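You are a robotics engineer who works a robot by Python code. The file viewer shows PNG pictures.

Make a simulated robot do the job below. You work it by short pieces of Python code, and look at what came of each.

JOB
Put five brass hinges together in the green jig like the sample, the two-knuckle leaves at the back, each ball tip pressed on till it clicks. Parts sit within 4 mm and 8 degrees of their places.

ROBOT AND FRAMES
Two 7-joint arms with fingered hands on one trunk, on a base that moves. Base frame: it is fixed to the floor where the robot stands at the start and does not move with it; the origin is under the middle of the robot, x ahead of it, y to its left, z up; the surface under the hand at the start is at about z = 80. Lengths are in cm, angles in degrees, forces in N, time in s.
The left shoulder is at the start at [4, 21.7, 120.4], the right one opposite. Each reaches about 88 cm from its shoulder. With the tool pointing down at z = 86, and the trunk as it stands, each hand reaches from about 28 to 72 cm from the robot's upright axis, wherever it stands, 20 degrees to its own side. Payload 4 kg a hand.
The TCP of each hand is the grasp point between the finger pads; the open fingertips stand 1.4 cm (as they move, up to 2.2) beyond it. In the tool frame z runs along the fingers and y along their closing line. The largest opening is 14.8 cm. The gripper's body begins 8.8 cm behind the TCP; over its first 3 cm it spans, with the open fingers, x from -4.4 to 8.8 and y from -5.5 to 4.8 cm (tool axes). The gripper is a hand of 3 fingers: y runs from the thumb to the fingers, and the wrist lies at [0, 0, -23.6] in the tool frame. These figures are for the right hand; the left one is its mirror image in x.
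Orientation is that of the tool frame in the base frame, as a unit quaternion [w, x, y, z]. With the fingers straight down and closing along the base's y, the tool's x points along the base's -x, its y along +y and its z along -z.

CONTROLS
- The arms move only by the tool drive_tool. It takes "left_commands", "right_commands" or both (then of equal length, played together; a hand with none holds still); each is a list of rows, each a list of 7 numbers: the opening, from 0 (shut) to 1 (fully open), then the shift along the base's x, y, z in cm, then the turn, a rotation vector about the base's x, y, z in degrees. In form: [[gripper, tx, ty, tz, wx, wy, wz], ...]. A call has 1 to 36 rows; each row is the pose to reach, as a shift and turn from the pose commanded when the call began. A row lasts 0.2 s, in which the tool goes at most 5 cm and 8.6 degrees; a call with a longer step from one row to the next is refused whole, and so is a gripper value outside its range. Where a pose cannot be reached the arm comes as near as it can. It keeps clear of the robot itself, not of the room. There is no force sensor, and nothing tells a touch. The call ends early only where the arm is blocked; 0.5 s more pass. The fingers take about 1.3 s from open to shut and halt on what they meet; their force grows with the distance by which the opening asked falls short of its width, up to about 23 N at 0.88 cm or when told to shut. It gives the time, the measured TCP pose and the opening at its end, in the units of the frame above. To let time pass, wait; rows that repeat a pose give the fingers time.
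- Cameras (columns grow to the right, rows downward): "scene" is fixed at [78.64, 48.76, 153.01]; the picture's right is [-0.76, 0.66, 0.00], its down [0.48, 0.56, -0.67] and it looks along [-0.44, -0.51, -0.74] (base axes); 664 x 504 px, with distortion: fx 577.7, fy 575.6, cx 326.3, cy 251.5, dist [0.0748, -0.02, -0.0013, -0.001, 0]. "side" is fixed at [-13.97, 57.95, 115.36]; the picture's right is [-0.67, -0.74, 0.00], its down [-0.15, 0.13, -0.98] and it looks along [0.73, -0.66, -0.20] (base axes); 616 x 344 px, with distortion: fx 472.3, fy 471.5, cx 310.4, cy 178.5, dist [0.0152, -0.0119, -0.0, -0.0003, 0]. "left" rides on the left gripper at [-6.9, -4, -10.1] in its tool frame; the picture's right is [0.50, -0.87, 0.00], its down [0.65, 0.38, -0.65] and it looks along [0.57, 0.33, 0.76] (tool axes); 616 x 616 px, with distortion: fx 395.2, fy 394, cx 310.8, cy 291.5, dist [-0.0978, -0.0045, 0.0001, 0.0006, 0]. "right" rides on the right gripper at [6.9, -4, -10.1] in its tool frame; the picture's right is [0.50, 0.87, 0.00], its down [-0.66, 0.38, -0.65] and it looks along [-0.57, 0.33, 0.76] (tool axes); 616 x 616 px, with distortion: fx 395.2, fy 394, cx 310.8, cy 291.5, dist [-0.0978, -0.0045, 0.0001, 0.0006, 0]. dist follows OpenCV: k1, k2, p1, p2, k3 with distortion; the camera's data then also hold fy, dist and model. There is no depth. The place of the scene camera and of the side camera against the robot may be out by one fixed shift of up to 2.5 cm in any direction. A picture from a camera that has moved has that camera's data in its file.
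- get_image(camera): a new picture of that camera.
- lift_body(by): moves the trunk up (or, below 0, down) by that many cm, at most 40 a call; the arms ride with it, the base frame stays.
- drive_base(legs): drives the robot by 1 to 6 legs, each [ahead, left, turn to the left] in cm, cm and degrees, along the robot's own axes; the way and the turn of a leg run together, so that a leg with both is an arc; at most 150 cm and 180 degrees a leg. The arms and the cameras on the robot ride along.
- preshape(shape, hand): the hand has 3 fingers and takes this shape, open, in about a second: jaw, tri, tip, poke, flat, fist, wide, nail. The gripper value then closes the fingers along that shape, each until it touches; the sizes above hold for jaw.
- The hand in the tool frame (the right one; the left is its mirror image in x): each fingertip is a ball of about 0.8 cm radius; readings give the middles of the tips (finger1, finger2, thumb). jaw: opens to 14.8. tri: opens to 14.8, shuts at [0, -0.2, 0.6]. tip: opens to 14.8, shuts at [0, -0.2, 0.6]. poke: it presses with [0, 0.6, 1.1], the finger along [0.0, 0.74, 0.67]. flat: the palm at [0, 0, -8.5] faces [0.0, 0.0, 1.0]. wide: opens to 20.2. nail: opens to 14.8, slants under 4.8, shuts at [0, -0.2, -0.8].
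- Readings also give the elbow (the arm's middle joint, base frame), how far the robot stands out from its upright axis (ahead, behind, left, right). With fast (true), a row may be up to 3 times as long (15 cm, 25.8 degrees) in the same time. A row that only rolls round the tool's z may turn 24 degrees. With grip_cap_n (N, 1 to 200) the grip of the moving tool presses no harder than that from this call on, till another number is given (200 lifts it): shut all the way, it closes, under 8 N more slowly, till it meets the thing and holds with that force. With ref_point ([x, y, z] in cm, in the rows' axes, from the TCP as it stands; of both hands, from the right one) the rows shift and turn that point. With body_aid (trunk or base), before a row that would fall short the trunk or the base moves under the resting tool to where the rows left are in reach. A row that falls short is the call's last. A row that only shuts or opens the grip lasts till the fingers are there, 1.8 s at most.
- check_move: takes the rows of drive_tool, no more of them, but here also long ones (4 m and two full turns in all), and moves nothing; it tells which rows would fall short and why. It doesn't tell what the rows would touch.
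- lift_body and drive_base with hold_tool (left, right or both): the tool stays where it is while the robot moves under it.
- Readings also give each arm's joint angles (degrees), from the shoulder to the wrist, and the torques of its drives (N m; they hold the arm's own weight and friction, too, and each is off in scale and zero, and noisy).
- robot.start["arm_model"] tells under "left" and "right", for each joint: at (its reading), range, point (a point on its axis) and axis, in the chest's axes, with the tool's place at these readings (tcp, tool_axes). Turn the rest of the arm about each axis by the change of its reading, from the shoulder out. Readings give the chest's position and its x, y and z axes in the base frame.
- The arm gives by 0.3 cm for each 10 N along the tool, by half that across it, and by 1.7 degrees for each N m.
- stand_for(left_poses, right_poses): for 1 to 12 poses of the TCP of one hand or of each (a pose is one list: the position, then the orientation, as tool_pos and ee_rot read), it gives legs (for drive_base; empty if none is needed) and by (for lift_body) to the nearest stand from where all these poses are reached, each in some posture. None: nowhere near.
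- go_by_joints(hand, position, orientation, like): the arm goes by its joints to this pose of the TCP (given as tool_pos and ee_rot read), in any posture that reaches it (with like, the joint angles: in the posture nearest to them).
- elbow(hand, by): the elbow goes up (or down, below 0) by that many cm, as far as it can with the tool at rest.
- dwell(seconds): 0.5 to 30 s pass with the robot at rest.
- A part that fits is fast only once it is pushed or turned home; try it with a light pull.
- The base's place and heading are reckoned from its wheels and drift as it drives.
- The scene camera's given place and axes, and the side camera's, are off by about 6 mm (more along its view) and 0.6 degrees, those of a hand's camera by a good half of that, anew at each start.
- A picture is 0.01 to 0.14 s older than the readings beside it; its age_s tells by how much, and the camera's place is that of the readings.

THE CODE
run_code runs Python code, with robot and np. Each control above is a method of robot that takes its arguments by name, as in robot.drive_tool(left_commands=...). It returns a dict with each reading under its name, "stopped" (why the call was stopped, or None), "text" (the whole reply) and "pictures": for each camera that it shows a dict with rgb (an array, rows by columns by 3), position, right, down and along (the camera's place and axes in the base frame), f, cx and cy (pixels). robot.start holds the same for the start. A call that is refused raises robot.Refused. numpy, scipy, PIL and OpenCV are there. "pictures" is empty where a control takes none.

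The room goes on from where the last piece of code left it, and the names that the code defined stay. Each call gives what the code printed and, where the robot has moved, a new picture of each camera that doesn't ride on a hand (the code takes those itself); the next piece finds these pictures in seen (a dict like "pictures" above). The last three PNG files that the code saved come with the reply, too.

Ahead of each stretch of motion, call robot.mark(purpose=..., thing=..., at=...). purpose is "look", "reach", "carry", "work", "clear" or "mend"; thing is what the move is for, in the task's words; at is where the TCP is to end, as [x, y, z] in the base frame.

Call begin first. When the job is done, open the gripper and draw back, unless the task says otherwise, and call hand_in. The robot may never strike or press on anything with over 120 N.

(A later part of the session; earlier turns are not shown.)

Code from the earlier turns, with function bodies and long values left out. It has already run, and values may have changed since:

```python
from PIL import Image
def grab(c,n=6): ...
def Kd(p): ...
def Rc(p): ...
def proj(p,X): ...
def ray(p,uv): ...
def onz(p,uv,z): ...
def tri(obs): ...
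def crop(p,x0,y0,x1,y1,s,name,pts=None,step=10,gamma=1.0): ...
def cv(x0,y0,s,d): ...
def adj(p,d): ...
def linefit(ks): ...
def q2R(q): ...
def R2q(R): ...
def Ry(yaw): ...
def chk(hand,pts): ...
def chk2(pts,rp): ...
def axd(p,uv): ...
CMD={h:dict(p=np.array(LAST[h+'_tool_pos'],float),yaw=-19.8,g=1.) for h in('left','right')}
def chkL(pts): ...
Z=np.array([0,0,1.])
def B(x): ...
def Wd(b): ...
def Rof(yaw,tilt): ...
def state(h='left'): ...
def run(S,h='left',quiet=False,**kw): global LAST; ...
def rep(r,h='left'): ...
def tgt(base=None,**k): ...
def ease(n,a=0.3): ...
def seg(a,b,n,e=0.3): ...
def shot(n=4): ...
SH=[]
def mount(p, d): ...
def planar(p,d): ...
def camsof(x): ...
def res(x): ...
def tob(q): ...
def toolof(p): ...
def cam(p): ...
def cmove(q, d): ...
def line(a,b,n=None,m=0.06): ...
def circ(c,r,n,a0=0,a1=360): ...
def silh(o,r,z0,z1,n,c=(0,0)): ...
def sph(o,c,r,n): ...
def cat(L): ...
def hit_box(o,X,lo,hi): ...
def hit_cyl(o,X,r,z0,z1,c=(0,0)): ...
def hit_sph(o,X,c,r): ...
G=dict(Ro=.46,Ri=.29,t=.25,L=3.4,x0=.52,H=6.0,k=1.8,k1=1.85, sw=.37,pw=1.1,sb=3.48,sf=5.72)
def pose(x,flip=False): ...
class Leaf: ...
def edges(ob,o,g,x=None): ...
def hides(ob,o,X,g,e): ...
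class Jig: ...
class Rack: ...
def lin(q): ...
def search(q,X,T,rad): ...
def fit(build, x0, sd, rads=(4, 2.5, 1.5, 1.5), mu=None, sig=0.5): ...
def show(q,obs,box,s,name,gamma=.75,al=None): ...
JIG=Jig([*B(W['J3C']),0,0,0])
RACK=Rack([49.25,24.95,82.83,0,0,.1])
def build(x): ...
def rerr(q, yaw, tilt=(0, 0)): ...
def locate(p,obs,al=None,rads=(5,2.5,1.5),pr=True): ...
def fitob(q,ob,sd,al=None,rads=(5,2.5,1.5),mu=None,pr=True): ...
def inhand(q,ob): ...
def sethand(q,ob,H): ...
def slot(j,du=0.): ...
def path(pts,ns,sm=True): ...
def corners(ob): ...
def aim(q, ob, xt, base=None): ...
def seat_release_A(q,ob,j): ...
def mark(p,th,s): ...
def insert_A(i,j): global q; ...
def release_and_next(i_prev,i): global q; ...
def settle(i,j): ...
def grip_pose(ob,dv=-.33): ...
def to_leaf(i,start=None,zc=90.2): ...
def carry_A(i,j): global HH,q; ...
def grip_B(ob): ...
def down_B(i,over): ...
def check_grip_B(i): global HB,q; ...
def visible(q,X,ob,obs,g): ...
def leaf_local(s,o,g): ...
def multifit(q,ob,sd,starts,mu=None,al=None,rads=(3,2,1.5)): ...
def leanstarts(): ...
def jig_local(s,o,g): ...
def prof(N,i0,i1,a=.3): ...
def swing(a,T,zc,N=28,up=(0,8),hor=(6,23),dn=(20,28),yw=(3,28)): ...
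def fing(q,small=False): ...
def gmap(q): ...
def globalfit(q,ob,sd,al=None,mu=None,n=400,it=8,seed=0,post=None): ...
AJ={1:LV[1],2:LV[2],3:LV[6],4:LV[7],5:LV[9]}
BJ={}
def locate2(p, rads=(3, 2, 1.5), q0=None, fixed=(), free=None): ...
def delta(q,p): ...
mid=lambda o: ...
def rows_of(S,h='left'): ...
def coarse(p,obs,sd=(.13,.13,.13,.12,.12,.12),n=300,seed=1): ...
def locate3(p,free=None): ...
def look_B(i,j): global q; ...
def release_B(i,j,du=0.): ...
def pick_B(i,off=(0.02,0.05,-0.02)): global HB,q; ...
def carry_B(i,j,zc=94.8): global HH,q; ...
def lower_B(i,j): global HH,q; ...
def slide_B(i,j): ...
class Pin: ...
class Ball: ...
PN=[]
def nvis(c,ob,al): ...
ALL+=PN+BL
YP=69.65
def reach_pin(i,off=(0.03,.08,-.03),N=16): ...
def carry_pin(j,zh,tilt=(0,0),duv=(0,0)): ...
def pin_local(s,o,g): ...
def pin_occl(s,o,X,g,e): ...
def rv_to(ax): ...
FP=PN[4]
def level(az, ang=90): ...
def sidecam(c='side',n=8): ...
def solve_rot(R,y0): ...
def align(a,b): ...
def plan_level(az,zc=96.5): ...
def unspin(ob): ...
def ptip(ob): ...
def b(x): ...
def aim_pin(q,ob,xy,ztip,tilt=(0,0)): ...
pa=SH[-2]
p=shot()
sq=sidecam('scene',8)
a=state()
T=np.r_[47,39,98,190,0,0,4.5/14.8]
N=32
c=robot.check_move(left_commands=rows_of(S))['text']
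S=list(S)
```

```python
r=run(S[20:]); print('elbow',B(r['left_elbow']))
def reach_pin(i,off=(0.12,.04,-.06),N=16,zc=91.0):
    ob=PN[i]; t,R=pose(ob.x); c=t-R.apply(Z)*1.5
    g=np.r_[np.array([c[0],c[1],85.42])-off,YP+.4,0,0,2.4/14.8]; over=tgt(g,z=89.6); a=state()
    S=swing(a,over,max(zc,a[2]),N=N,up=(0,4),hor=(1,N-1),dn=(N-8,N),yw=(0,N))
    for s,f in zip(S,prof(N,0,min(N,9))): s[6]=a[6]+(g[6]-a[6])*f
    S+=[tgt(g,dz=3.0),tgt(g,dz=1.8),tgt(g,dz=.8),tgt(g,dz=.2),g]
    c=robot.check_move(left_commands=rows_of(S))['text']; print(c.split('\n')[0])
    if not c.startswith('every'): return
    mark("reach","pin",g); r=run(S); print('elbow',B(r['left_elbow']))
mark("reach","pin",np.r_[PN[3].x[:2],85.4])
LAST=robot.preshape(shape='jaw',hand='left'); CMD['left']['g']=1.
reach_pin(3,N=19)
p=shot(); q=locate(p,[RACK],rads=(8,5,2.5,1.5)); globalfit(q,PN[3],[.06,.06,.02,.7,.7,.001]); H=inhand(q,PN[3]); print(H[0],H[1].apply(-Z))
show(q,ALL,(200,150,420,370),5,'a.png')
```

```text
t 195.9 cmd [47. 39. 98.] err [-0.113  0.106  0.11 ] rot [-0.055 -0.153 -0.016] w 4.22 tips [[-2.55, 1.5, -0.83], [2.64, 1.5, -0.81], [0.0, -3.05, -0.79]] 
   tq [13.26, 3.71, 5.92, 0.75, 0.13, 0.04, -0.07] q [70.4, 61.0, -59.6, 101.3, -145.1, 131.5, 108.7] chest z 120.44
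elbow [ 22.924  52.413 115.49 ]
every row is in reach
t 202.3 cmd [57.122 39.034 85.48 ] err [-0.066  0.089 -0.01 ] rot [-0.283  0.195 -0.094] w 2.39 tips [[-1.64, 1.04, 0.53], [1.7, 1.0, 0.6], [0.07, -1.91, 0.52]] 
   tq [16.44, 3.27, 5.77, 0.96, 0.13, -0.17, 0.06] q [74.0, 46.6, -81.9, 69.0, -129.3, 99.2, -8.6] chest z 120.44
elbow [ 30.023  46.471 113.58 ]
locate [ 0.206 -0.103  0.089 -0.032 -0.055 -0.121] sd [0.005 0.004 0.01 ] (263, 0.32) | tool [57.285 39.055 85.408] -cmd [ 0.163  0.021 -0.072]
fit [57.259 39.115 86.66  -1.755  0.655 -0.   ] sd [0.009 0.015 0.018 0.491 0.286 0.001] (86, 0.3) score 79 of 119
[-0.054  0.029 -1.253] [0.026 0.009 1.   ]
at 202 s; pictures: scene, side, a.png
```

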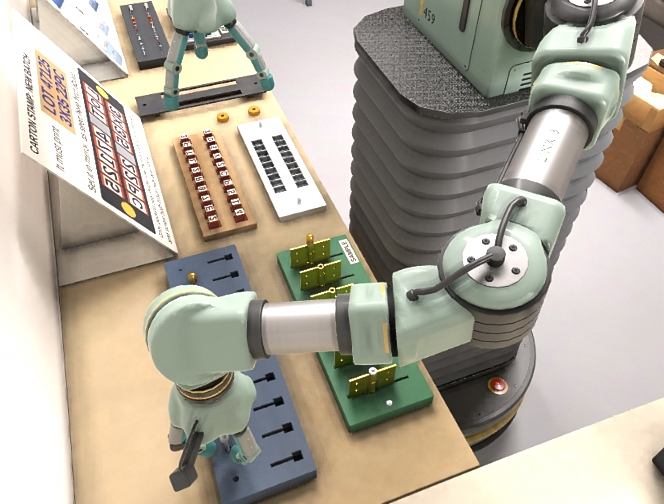

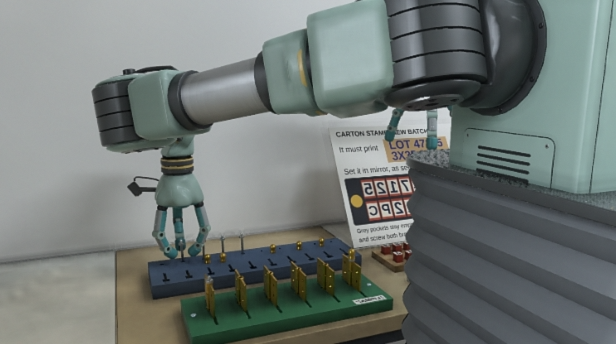

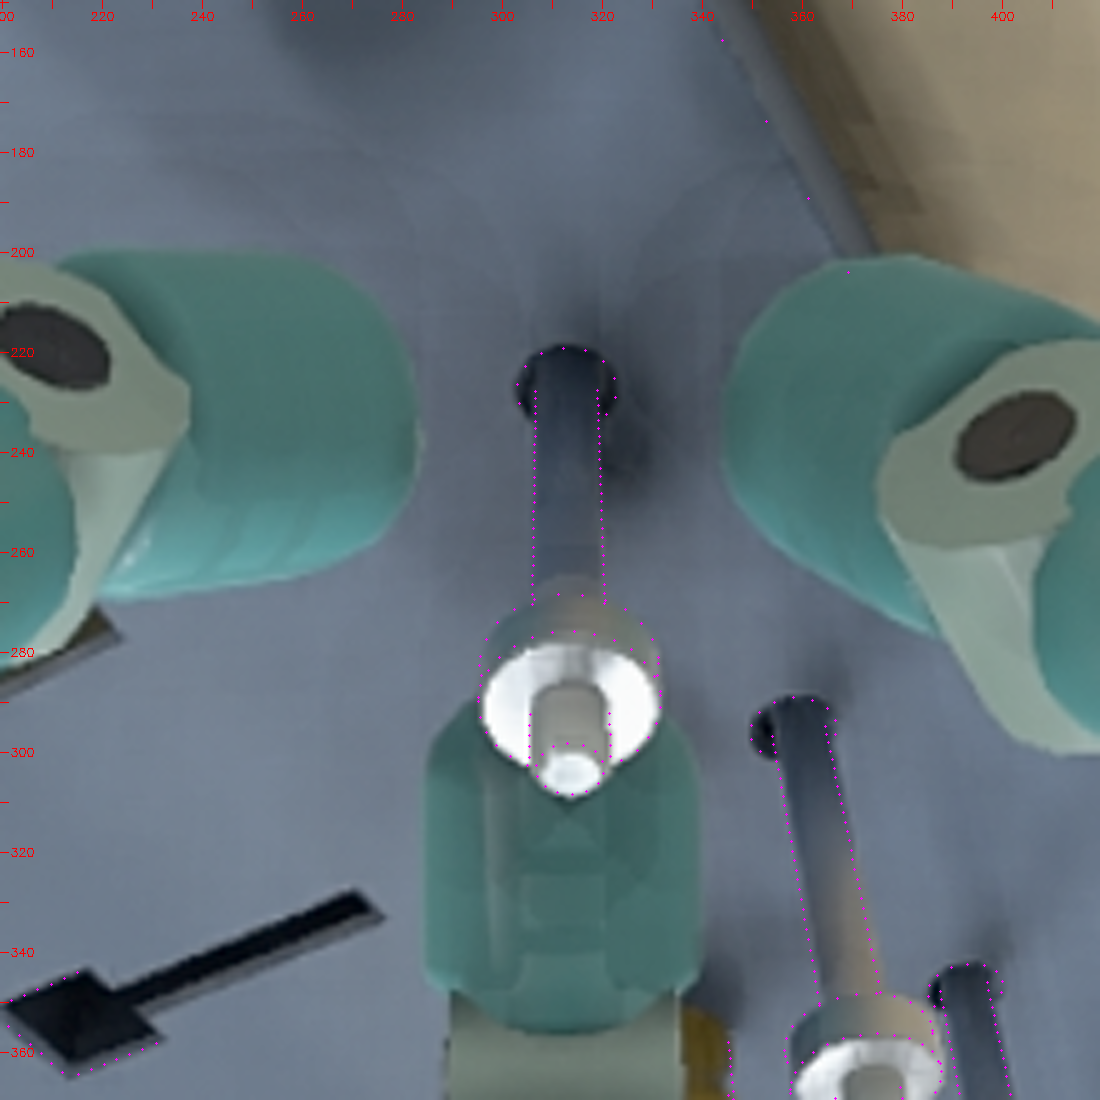

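```python
mark("reach","pin",state()); run([tgt(g=0),tgt(g=0),tgt(g=0)],grip_cap_n=8)
p=shot(); q=locate(p,[RACK],rads=(8,5,2.5,1.5)); globalfit(q,PN[3],[.12,.12,.1,2,2,.001]); HP=inhand(q,PN[3]); print(HP[0],HP[1].apply([0,0,-1]))
show(q,ALL,(240,180,390,340),7,'a.png'); sq=sidecam(); crop(sq,150,215,215,275,12,'b.png',gamma=.75)
```

```text
t 204.5 cmd [57.122 39.034 85.48 ] err [-0.095  0.078 -0.04 ] rot [-0.283  0.195 -0.094] w 0.12 tips [[-0.78, 0.41, 0.48], [0.67, 0.29, 0.58], [-0.01, -0.68, 0.52]] 
   tq [17.44, 4.32, 5.45, 0.49, -0.03, 0.05, -0.07] q [73.9, 46.6, -81.9, 69.0, -129.2, 99.2, -8.6] chest z 120.44
locate [ 0.171 -0.086  0.022 -0.041 -0.06  -0.127] sd [0.007 0.004 0.011] (240, 0.37) | tool [57.23  39.064 85.312] -cmd [ 0.108  0.029 -0.168]
fit [56.985 39.209 86.577 -1.216 -2.555 -0.   ] sd [0.021 0.035 0.047 0.738 0.587 0.001] (60, 0.77) score 54 of 90
[-0.14   0.248 -1.265] [ 0.017 -0.047  0.999]
at 205 s; pictures: scene, side, a.png, b.png
```

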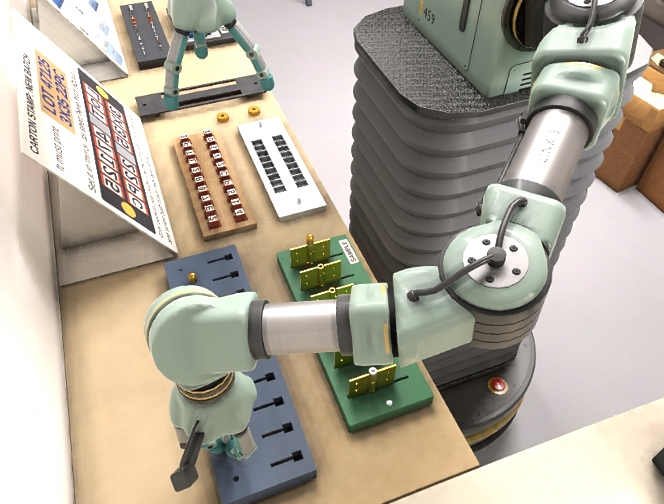

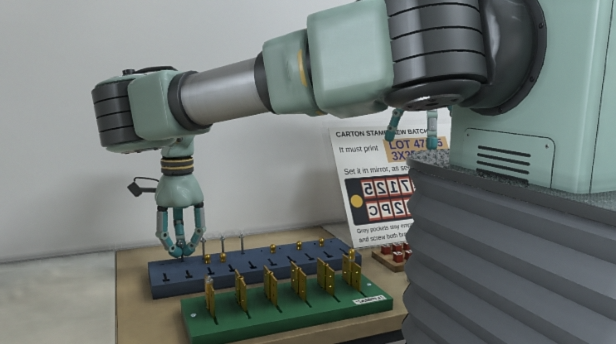

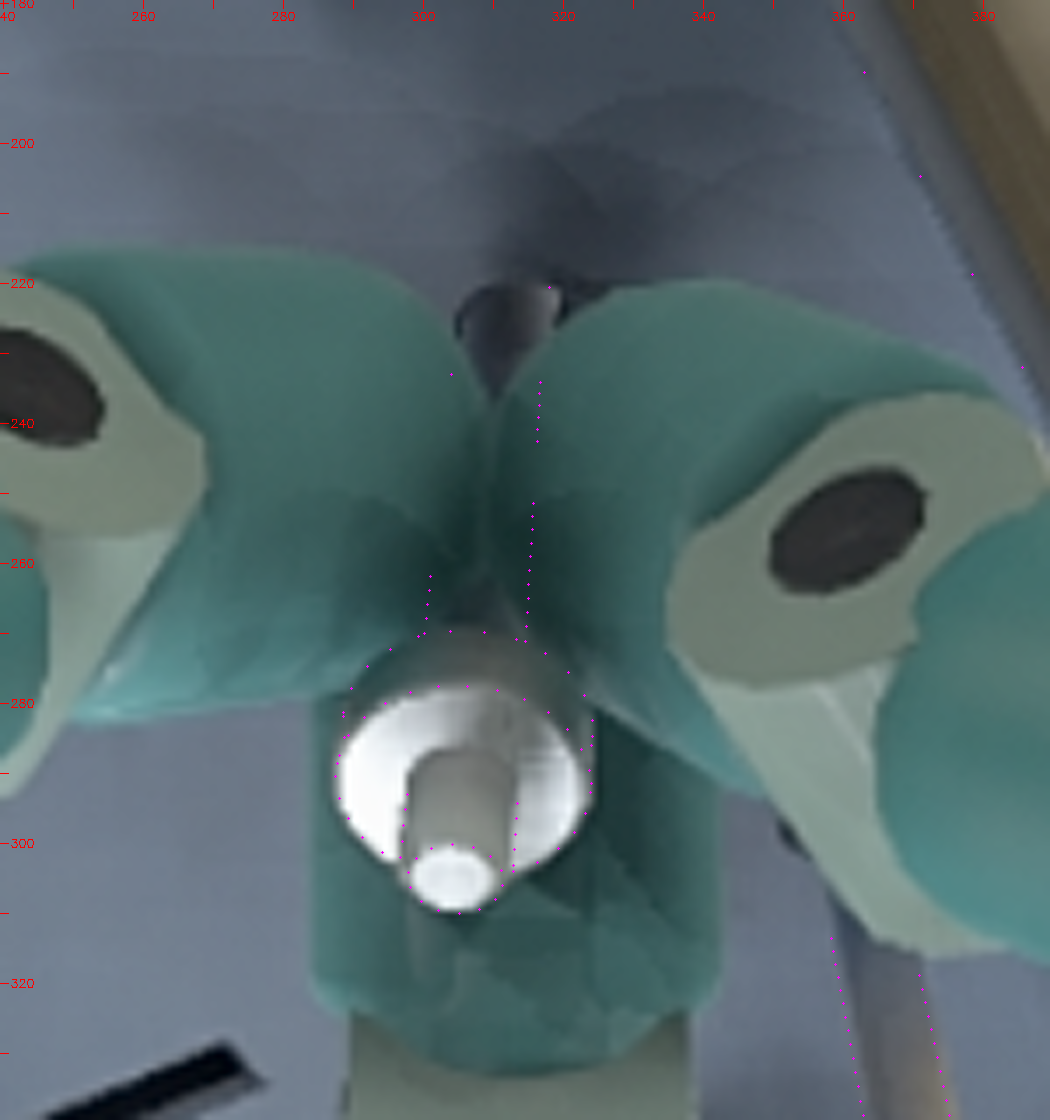

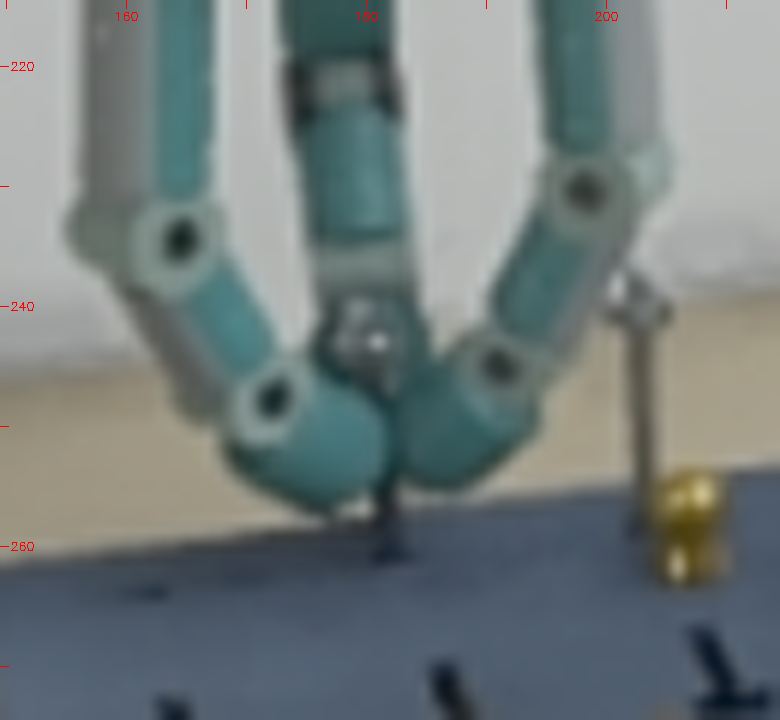

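```python
run([tgt(g=0),tgt(g=0)],grip_cap_n=3)
p=shot(); q=locate(p,[RACK],rads=(8,5,2.5,1.5)); PN[3].x[2]=86.66; globalfit(q,PN[3],[.12,.12,.03,2,2,.001]); HP=inhand(q,PN[3]); print(HP[0],HP[1].apply([0,0,-1]))
show(q,ALL,(240,180,390,340),7,'a.png')
```

```text
t 205.6 cmd [57.122 39.034 85.48 ] err [-0.153  0.035  0.02 ] rot [-0.283  0.195 -0.094] w 0.1 tips [[-1.01, 0.51, 0.59], [0.69, 0.42, 0.54], [0.02, -0.76, 0.6]] 
   tq [16.77, 3.37, 5.26, 0.59, -0.02, -0.02, -0.02] q [74.1, 46.7, -81.9, 69.1, -129.2, 99.3, -8.6] chest z 120.44
locate [ 0.18  -0.091 -0.093 -0.048 -0.    -0.071] sd [0.007 0.004 0.011] (230, 0.34) | tool [57.24  39.099 85.43 ] -cmd [ 0.118  0.065 -0.05 ]
fit [56.988 39.202 86.641 -0.448 -3.521  0.   ] sd [0.012 0.02  0.026 0.609 0.452 0.001] (66, 0.67) score 62 of 107
[-0.098  0.255 -1.21 ] [ 0.004 -0.064  0.998]
at 206 s; pictures: scene, side, a.png
```

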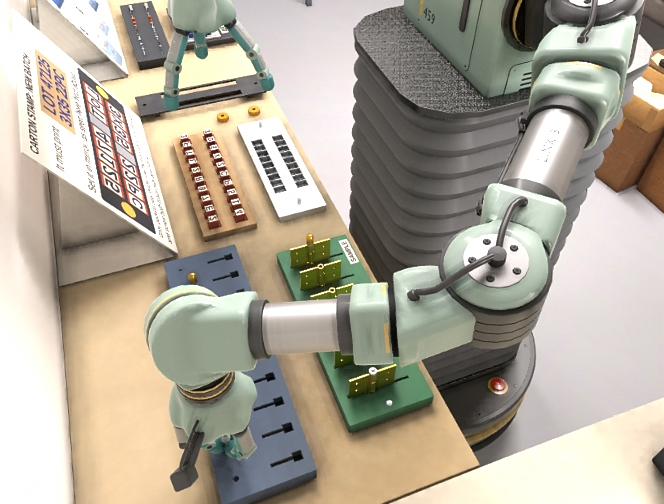

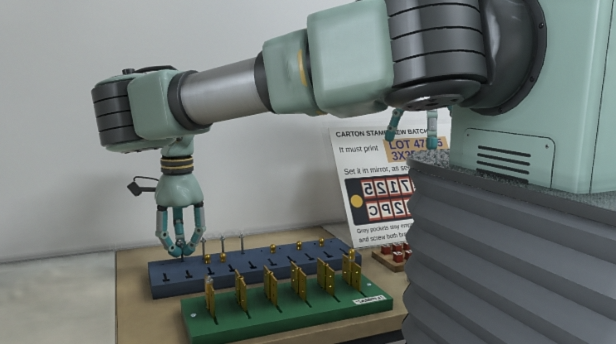

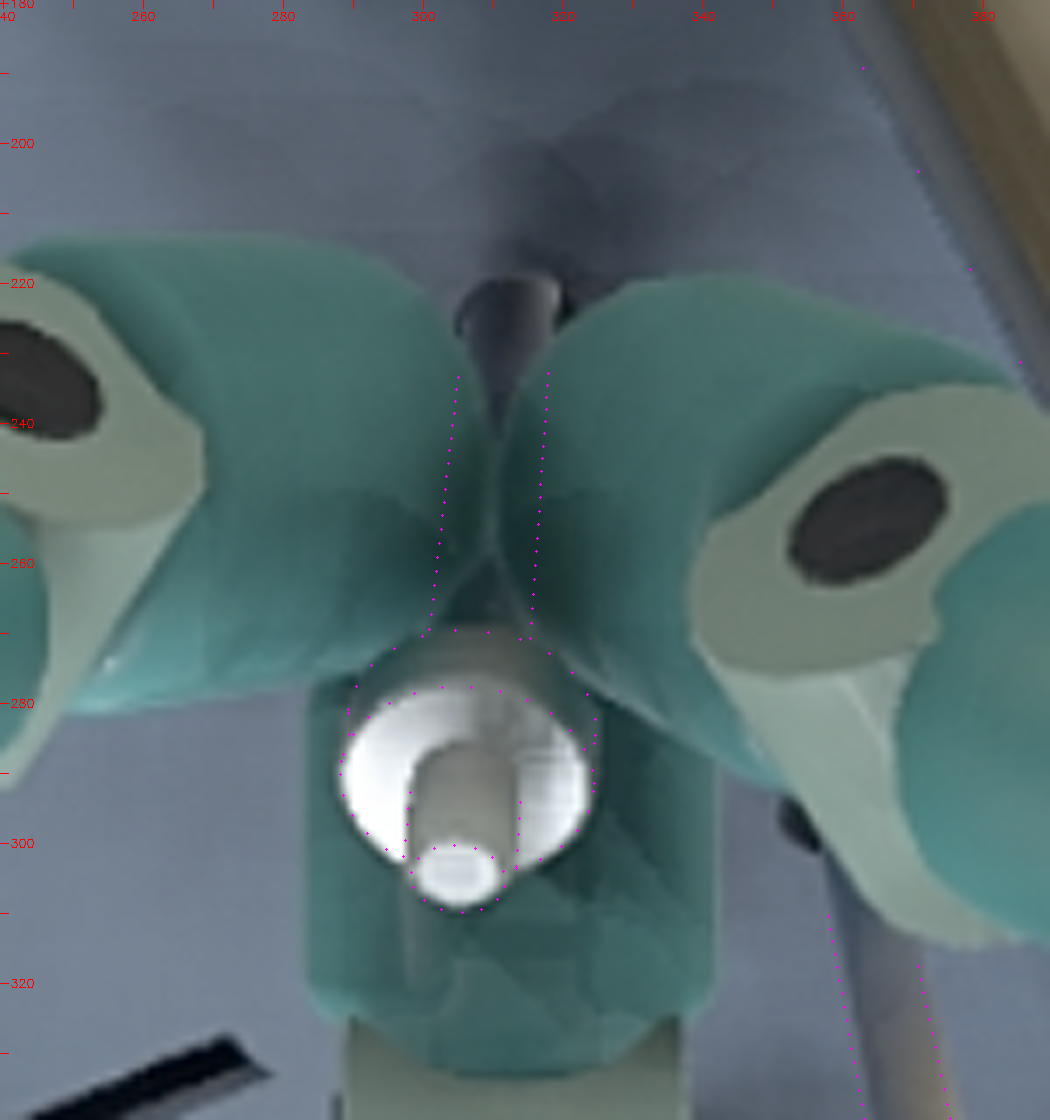

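```python
mark("carry","pin",np.r_[AJ[4].x[:2],88])
a=state(); run([tgt(dz=.4,du=-.03),tgt(dz=1.0,du=-.05),tgt(dz=1.7,du=-.06),tgt(dz=2.2,du=-.06)])
p=shot(); q=locate(p,[RACK],rads=(8,5,2.5,1.5)); sethand(q,PN[3],HP); unspin(PN[3]); globalfit(q,PN[3],[.12,.12,.06,2,2,.001]); HP=inhand(q,PN[3]); print(HP[0],HP[1].apply([0,0,-1]),ptip(PN[3]))
show(q,ALL,(240,170,390,330),7,'a.png'); sq=sidecam(); show(sq,[PN[3]],(150,205,215,275),12,'b.png',al=ALL)
```

```text
t 207.0 cmd [57.062 39.034 87.68 ] err [-0.154  0.055  0.02 ] rot [-0.283  0.195 -0.094] w 0.06 tips [[-1.01, 0.51, 0.59], [0.69, 0.42, 0.54], [0.02, -0.76, 0.6]] 
   tq [17.01, 2.97, 5.5, 0.34, 0.26, 0.0, -0.07] q [76.6, 47.5, -82.5, 70.7, -129.2, 101.9, -9.0] chest z 120.44
locate [ 0.142 -0.147 -0.029  0.01   0.005 -0.068] sd [0.007 0.004 0.014] (230, 0.33) | tool [57.181 39.067 87.611] -cmd [ 0.119  0.032 -0.069]
fit [56.948 39.155 88.8    1.12  -2.974  0.   ] sd [0.017 0.029 0.039 0.592 0.378 0.001] (100, 0.53) score 95 of 144
[-0.084  0.236 -1.189] [-0.024 -0.054  0.998] [57.267 39.275 82.659]
at 207 s; pictures: scene, side, a.png, b.png
```

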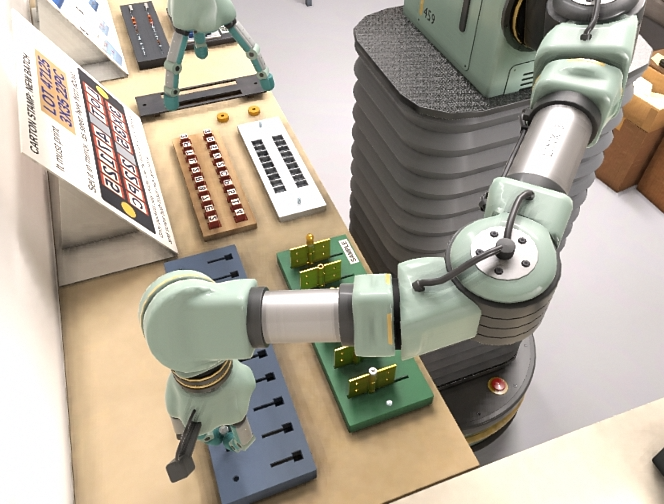

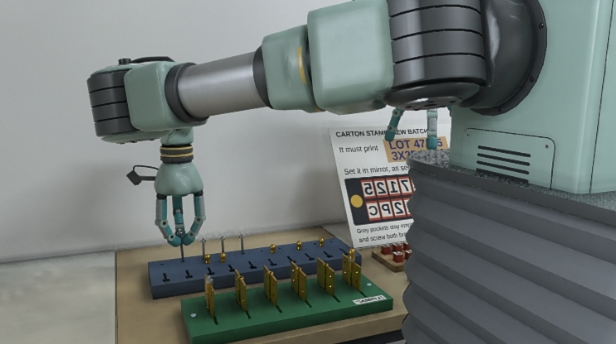

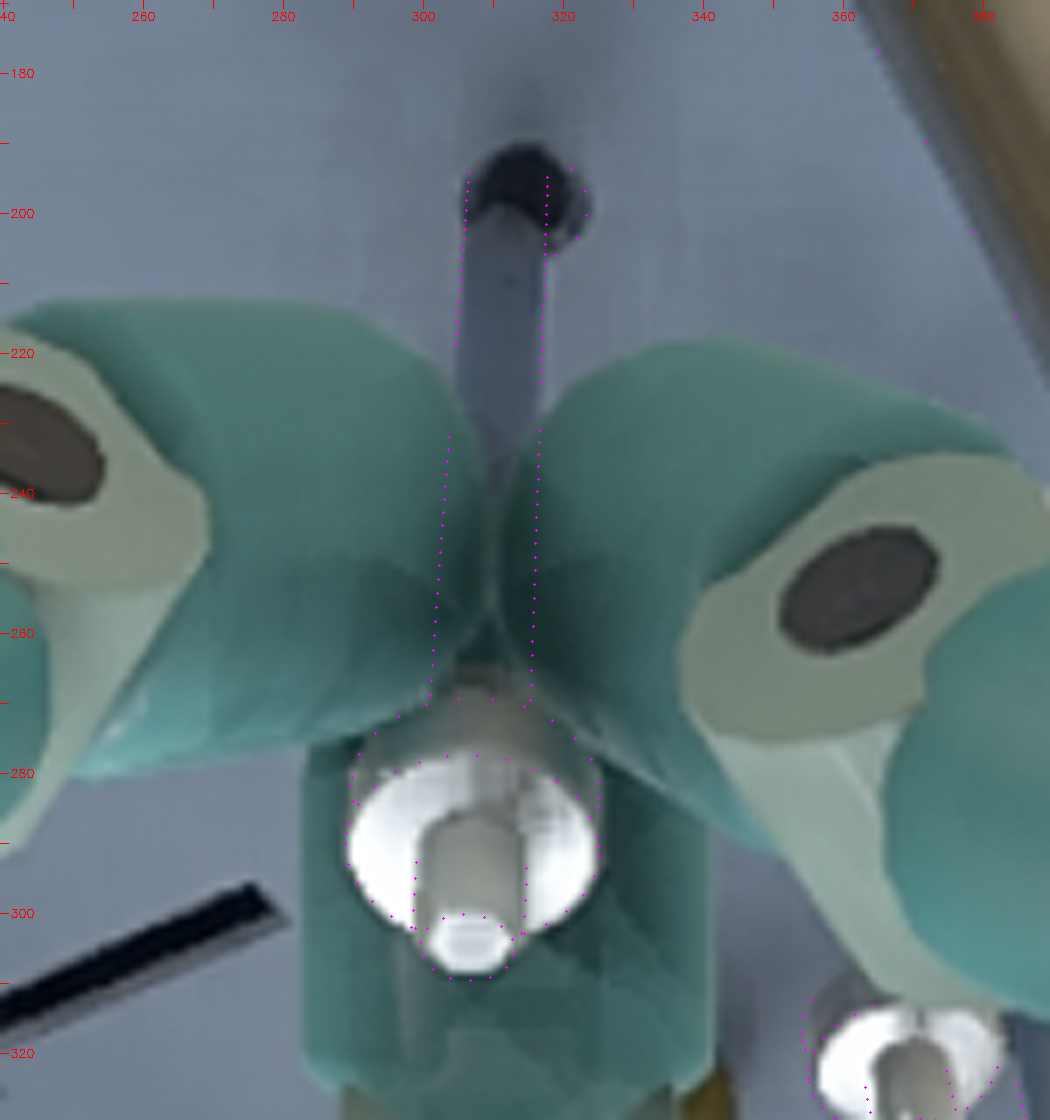

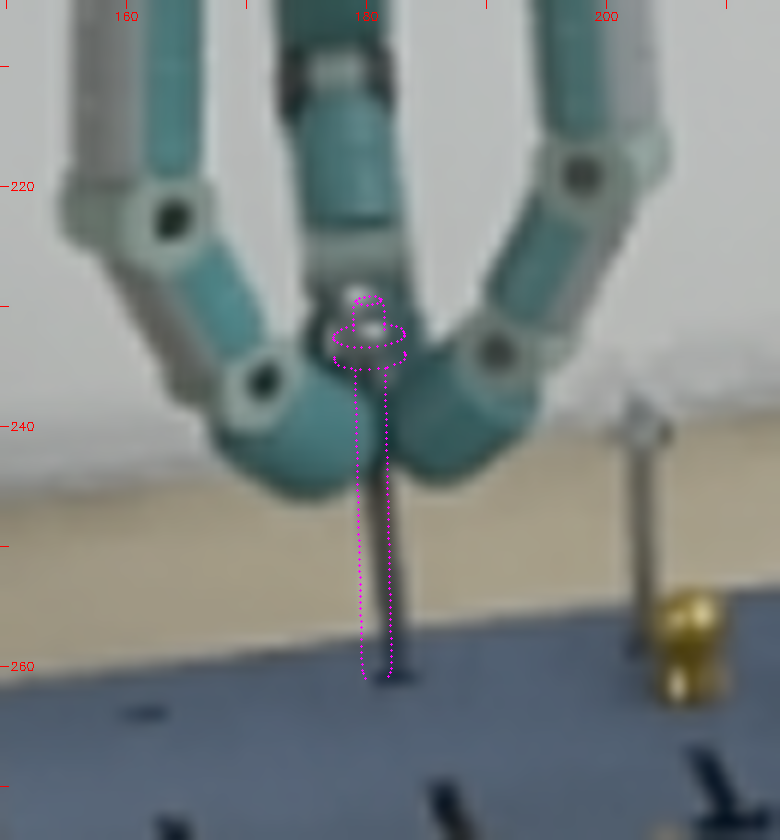

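```python
def carry_pin(j,zh=92.75,tilt=(0,0),duv=(0,0),N=18,z0=0):
    a=state(); A=AJ[j]
    T=np.r_[A.x[0]+duv[0],A.x[1]+duv[1],zh,YP+.4,*tilt,0]
    S=a+(T-a)*prof(N,N-12,N-1,.4)[:,None]; zc=zh+1.0
    S[:,2]=a[2]+(zc-a[2])*prof(N,0,N-9,.45)+(zh-zc)*prof(N,N-5,N,.4)
    mark("carry","pin",tgt(T,z=88.3)); run(list(S)+[T])
def fit_pin(ob,H):
    global q,HP,sq
    p=shot(); q=cam(p); sethand(q,ob,H); q=locate3(p); sethand(q,ob,H); unspin(ob); print('expected',ob.x)
    sq=sidecam(); hand=dict(T=q['T'],RT=q['RT'],tips=q['tips'])
    stand=list(AJ.values())+list(BJ.values())
    x,e,st=fit(lambda x:[(cc,o,o.x,G,ALL) for cc in [cmove(sq,x)] for o in stand+[JIG]],np.zeros(6),[.1]*3+[.03]*3,rads=(1.5,1.25)); sq=cmove(sq,x); sq.update(hand); sq.pop('gm',None)
    globalfit(q,ob,[.1,.1,.06,2.5,2.5,.001],n=600); x1=ob.x.copy(); t1=ptip(ob)
    x,e,st=fit(lambda x:[(c,ob,x,G,ALL) for c in(q,sq)],ob.x,[.1,.1,.06,2.5,2.5,.001],rads=(2,1.5,1.25)); ob.x=x; print('with side',x,e,st)
    HP=inhand(q,ob); print('in hand',HP[0],HP[1].apply(-Z),'tip',ptip(ob),'hand only',t1)
    show(q,ALL,(260,150,370,330),7,'a.png'); u,v=proj(sq,ob.x[:3])[0].astype(int); show(sq,[ob]+stand,(u-30,v-15,u+30,v+75),11,'b.png',al=ALL)
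carry_pin(4,duv=(-.25,.1),N=16); fit_pin(PN[3],HP); print(AJ[4].x,BJ[4].x)
```

```text
t 210.7 cmd [36.491 32.474 92.75 ] err [-0.223  0.123  0.15 ] rot [-0.283  0.195 -0.094] w 0.12 tips [[-0.93, 0.53, 0.53], [0.69, 0.42, 0.54], [0.02, -0.76, 0.6]] 
   tq [9.53, 3.97, 5.31, 0.46, 0.23, -0.14, -0.07] q [73.5, 68.7, -77.9, 129.0, -132.7, 110.8, 23.3] chest z 120.4
locate [ 0.094 -0.034 -0.08  -0.043 -0.05   0.01 ] (530, 0.31) | tool [36.494 32.564 92.842] -cmd [0.004 0.09  0.092]
   leaf 2 slot 4 [ 0.057 -0.01  86.76   1.353 -0.013 -0.123]
   leaf 2 slot 5 [-0.046  0.011 86.76  -0.285 -0.006  0.492]
   leaf 1 slot 4 [ 0.165  0.054 86.758  0.727 -0.032  0.357]
expected [36.26  32.652 94.031  1.131 -3.034  0.   ]
fit [36.265 32.567 94.019 -0.247  0.054 -0.   ] sd [0.016 0.029 0.037 0.188 0.12  0.001] (98, 0.47) score 91 of 151
with side [36.226 32.498 93.951  1.801 -1.093 -0.   ] [0.007 0.011 0.014 0.126 0.094 0.001] (223, 0.53)
in hand [ 0.069  0.27  -1.108] [-0.035 -0.021  0.999] tip [36.343 32.691 87.805] hand only [36.26  32.541 87.869]
[36.738 32.376 86.76   1.353 -0.013  0.09 ] [36.846 32.44  86.758  0.727 -0.032  0.571]
at 211 s; pictures: scene, side, a.png, b.png
```

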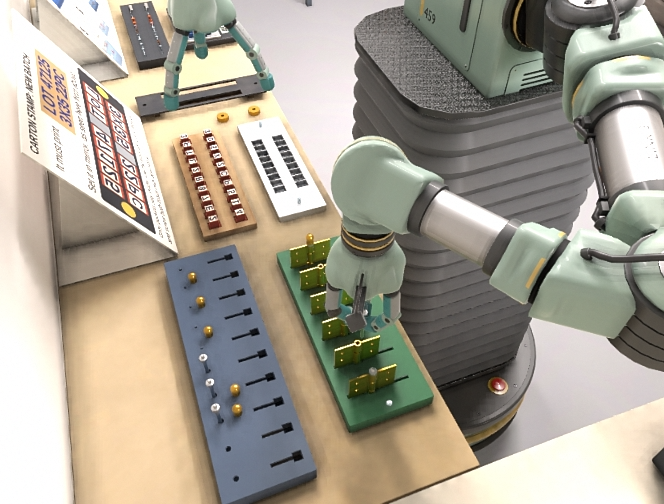

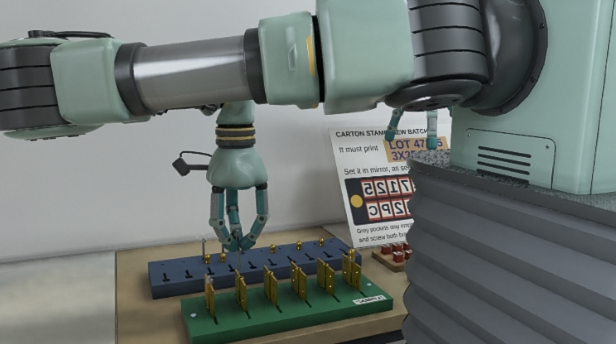

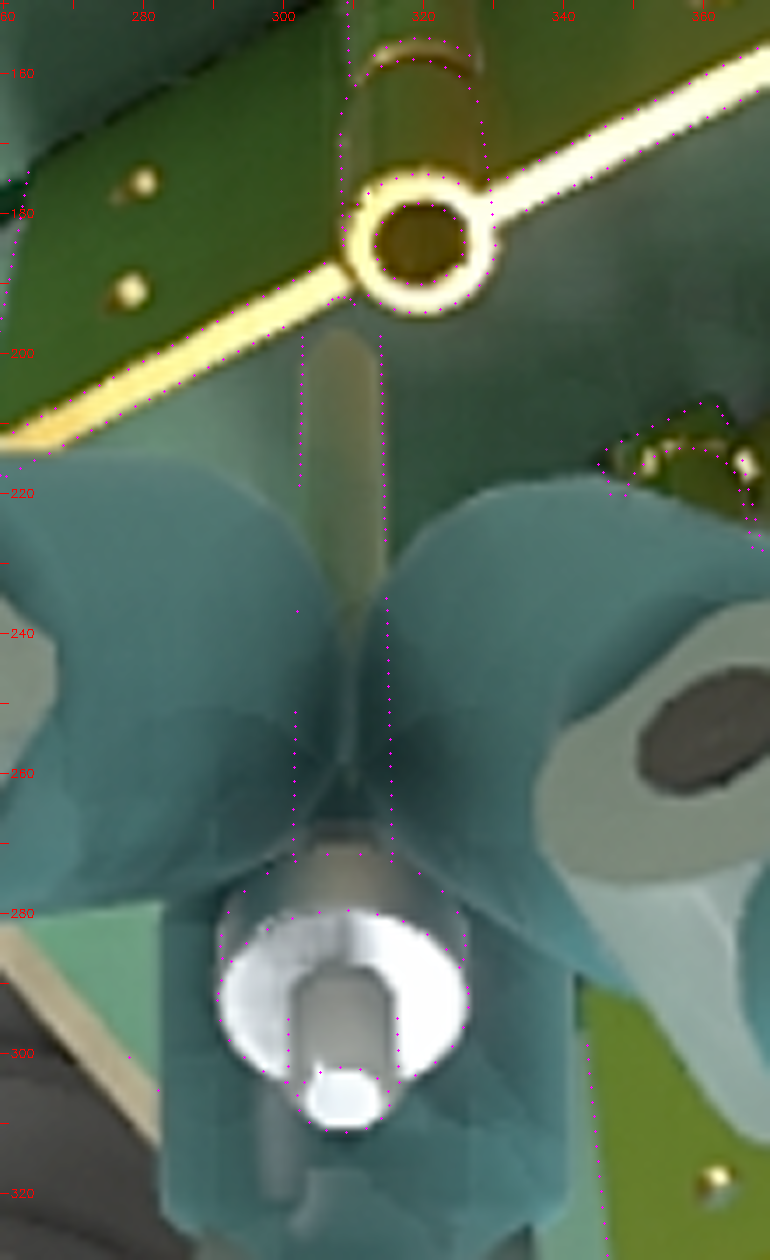

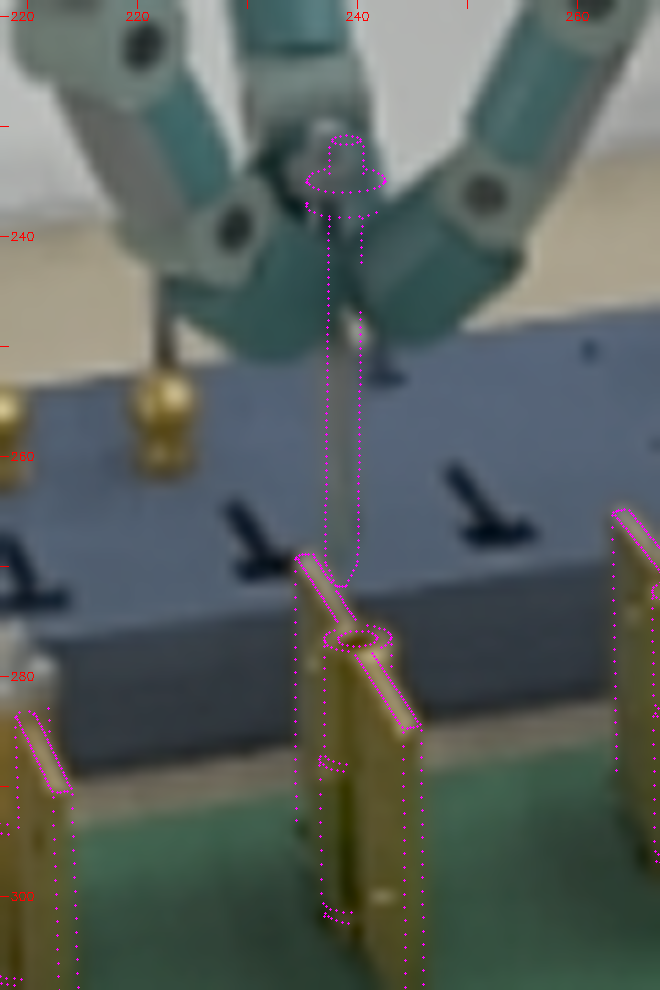

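```python
import inspect
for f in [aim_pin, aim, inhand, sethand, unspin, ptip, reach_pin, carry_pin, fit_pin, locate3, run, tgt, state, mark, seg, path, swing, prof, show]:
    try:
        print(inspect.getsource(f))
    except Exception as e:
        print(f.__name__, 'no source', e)
print(state(), q['T'], PN[3].x)
```

```text
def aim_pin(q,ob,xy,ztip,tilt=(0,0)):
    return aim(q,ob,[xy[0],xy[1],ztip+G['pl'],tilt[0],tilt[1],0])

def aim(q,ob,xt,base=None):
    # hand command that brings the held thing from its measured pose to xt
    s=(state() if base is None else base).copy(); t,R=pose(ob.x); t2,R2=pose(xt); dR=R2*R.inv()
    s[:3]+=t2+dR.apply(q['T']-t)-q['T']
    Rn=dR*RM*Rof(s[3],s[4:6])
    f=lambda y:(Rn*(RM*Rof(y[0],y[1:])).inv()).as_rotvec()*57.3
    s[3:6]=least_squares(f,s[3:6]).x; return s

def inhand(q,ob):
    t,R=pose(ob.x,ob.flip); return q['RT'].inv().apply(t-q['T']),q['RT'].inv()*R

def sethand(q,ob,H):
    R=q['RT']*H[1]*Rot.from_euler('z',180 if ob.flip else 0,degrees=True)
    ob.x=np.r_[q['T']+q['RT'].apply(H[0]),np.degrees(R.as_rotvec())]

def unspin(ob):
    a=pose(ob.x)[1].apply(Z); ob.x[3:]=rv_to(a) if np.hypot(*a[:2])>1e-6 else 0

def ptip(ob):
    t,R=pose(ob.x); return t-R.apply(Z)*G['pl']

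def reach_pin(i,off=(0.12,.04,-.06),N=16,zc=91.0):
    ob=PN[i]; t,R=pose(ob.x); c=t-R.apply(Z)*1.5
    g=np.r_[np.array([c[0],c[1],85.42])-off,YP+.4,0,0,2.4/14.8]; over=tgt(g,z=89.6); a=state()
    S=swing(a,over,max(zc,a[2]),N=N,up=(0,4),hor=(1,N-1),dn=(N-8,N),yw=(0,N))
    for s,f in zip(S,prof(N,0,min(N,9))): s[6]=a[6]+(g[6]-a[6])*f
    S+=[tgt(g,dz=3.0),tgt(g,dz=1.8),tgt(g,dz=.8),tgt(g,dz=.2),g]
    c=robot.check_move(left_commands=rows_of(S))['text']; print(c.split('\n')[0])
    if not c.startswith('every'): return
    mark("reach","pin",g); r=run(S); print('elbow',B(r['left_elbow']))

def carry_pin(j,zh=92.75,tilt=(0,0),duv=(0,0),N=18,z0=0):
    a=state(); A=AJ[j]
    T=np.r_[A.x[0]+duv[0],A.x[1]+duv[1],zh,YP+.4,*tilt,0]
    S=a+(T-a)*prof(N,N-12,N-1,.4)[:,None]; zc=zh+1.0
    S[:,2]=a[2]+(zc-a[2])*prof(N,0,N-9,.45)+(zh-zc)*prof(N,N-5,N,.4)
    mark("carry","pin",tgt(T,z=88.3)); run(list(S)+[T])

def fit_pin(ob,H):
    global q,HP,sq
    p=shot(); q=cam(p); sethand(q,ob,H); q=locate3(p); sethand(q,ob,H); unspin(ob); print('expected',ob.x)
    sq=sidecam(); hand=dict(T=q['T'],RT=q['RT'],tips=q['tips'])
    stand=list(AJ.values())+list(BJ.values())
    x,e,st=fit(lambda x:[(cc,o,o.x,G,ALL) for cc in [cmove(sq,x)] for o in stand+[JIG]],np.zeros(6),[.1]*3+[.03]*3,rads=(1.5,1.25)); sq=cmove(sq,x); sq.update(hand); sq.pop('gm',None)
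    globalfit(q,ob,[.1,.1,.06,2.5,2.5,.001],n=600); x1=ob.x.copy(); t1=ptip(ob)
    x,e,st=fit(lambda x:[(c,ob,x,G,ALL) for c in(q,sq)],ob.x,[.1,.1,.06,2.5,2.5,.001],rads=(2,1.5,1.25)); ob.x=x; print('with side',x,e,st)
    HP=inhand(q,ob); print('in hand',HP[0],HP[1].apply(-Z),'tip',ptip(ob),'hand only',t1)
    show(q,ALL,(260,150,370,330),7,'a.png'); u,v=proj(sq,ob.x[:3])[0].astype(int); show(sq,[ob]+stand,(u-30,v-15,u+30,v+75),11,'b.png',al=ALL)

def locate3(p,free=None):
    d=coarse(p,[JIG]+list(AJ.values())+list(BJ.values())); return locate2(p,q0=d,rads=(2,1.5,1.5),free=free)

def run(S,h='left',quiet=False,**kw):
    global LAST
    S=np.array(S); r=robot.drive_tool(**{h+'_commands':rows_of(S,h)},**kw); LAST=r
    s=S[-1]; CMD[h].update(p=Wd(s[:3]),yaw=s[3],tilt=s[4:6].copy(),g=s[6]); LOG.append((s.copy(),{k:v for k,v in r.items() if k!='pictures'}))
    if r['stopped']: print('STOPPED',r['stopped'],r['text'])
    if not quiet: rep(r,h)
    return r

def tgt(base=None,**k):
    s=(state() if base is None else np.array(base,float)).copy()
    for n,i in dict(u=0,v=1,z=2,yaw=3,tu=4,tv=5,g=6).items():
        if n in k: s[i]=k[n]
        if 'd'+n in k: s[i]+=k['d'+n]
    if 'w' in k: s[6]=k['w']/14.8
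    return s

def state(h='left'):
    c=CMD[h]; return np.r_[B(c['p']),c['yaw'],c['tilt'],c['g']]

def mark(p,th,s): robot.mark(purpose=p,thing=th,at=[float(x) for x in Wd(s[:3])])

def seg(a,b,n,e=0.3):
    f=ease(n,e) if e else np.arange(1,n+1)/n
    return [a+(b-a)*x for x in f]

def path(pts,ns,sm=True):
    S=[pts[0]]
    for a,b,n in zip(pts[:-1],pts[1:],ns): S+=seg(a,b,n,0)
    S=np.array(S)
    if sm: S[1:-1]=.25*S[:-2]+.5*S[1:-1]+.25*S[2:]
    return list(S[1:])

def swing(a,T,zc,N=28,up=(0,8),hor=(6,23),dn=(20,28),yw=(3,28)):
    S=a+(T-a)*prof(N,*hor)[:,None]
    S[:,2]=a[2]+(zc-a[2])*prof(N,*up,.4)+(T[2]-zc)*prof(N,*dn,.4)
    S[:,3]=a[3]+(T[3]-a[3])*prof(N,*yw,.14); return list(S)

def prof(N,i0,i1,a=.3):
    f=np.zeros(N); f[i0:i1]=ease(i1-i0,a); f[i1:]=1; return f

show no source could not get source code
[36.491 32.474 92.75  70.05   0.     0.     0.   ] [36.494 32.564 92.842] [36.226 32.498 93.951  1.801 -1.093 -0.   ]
at 211 s; pictures: none, as the robot has not moved
```

```python
PN[3].x=np.array([36.265,32.567,94.019,-0.247,0.054,0]); HP=inhand(q,PN[3])
def fit_pin2(ob,H,j=None):
    global q,HP
    p=shot(); q=cam(p); sethand(q,ob,H); q=locate3(p); sethand(q,ob,H); unspin(ob); print('expected',ob.x,'tip',ptip(ob))
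    globalfit(q,ob,[.1,.1,.06,2.5,2.5,.001],n=600)
    HP=inhand(q,ob); print('in hand',HP[0],HP[1].apply(-Z),'tip',ptip(ob),'tool',q['T'])
    show(q,ALL,(260,150,370,330),7,'a.png')
fit_pin2(PN[3],HP)
print({j:(AJ[j].x,BJ[j].x) for j in AJ})
from PIL import Image
Image.fromarray(SH[-1]['rgb']).resize((1232,1232),Image.LANCZOS).save('b.png')
```

```text
locate [ 0.09  -0.033 -0.077 -0.045 -0.072  0.014] (520, 0.3) | tool [36.49  32.565 92.846] -cmd [-0.     0.091  0.096]
   leaf 2 slot 4 [ 0.055 -0.01  86.76   1.369 -0.007 -0.147]
   leaf 2 slot 5 [-0.045  0.013 86.76  -0.238  0.018  0.448]
   leaf 1 slot 4 [ 0.168  0.052 86.758  0.893 -0.036  0.329]
expected [36.261 32.568 94.022 -0.248  0.032  0.   ] tip [36.257 32.541 87.872]
fit [36.256 32.558 94.01  -0.22   0.011 -0.   ] sd [0.016 0.029 0.037 0.185 0.118 0.001] (97, 0.46) score 89 of 138
in hand [ 0.01   0.236 -1.164] [-0.    -0.001  1.   ] tip [36.255 32.535 87.86 ] tool [36.49  32.565 92.846]
{1: (array([36.736, 17.434, 86.758, -0.607,  0.001,  0.19 ]), array([36.817, 17.418, 86.759, -0.481, -0.034,  0.471])), 2: (array([36.692, 22.449, 86.757, -0.054,  0.019, -0.315]), array([36.701, 22.408, 86.759, -0.364, -0.015, -0.138])), 3: (array([36.705, 27.404, 86.756, -0.056,  0.087, -0.182]), array([36.688, 27.384, 86.757,  0.667,  0.012, -0.502])), 4: (array([36.736, 32.376, 86.76 ,  1.369, -0.007,  0.066]), array([36.848, 32.438, 86.758,  0.893, -0.036,  0.542])), 5: (array([36.618, 37.399, 86.76 , -0.238,  0.018,  0.661]), array([36.544, 37.363, 86.757,  0.291, -0.012,  0.169]))}
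at 211 s; pictures: a.png, b.png
```

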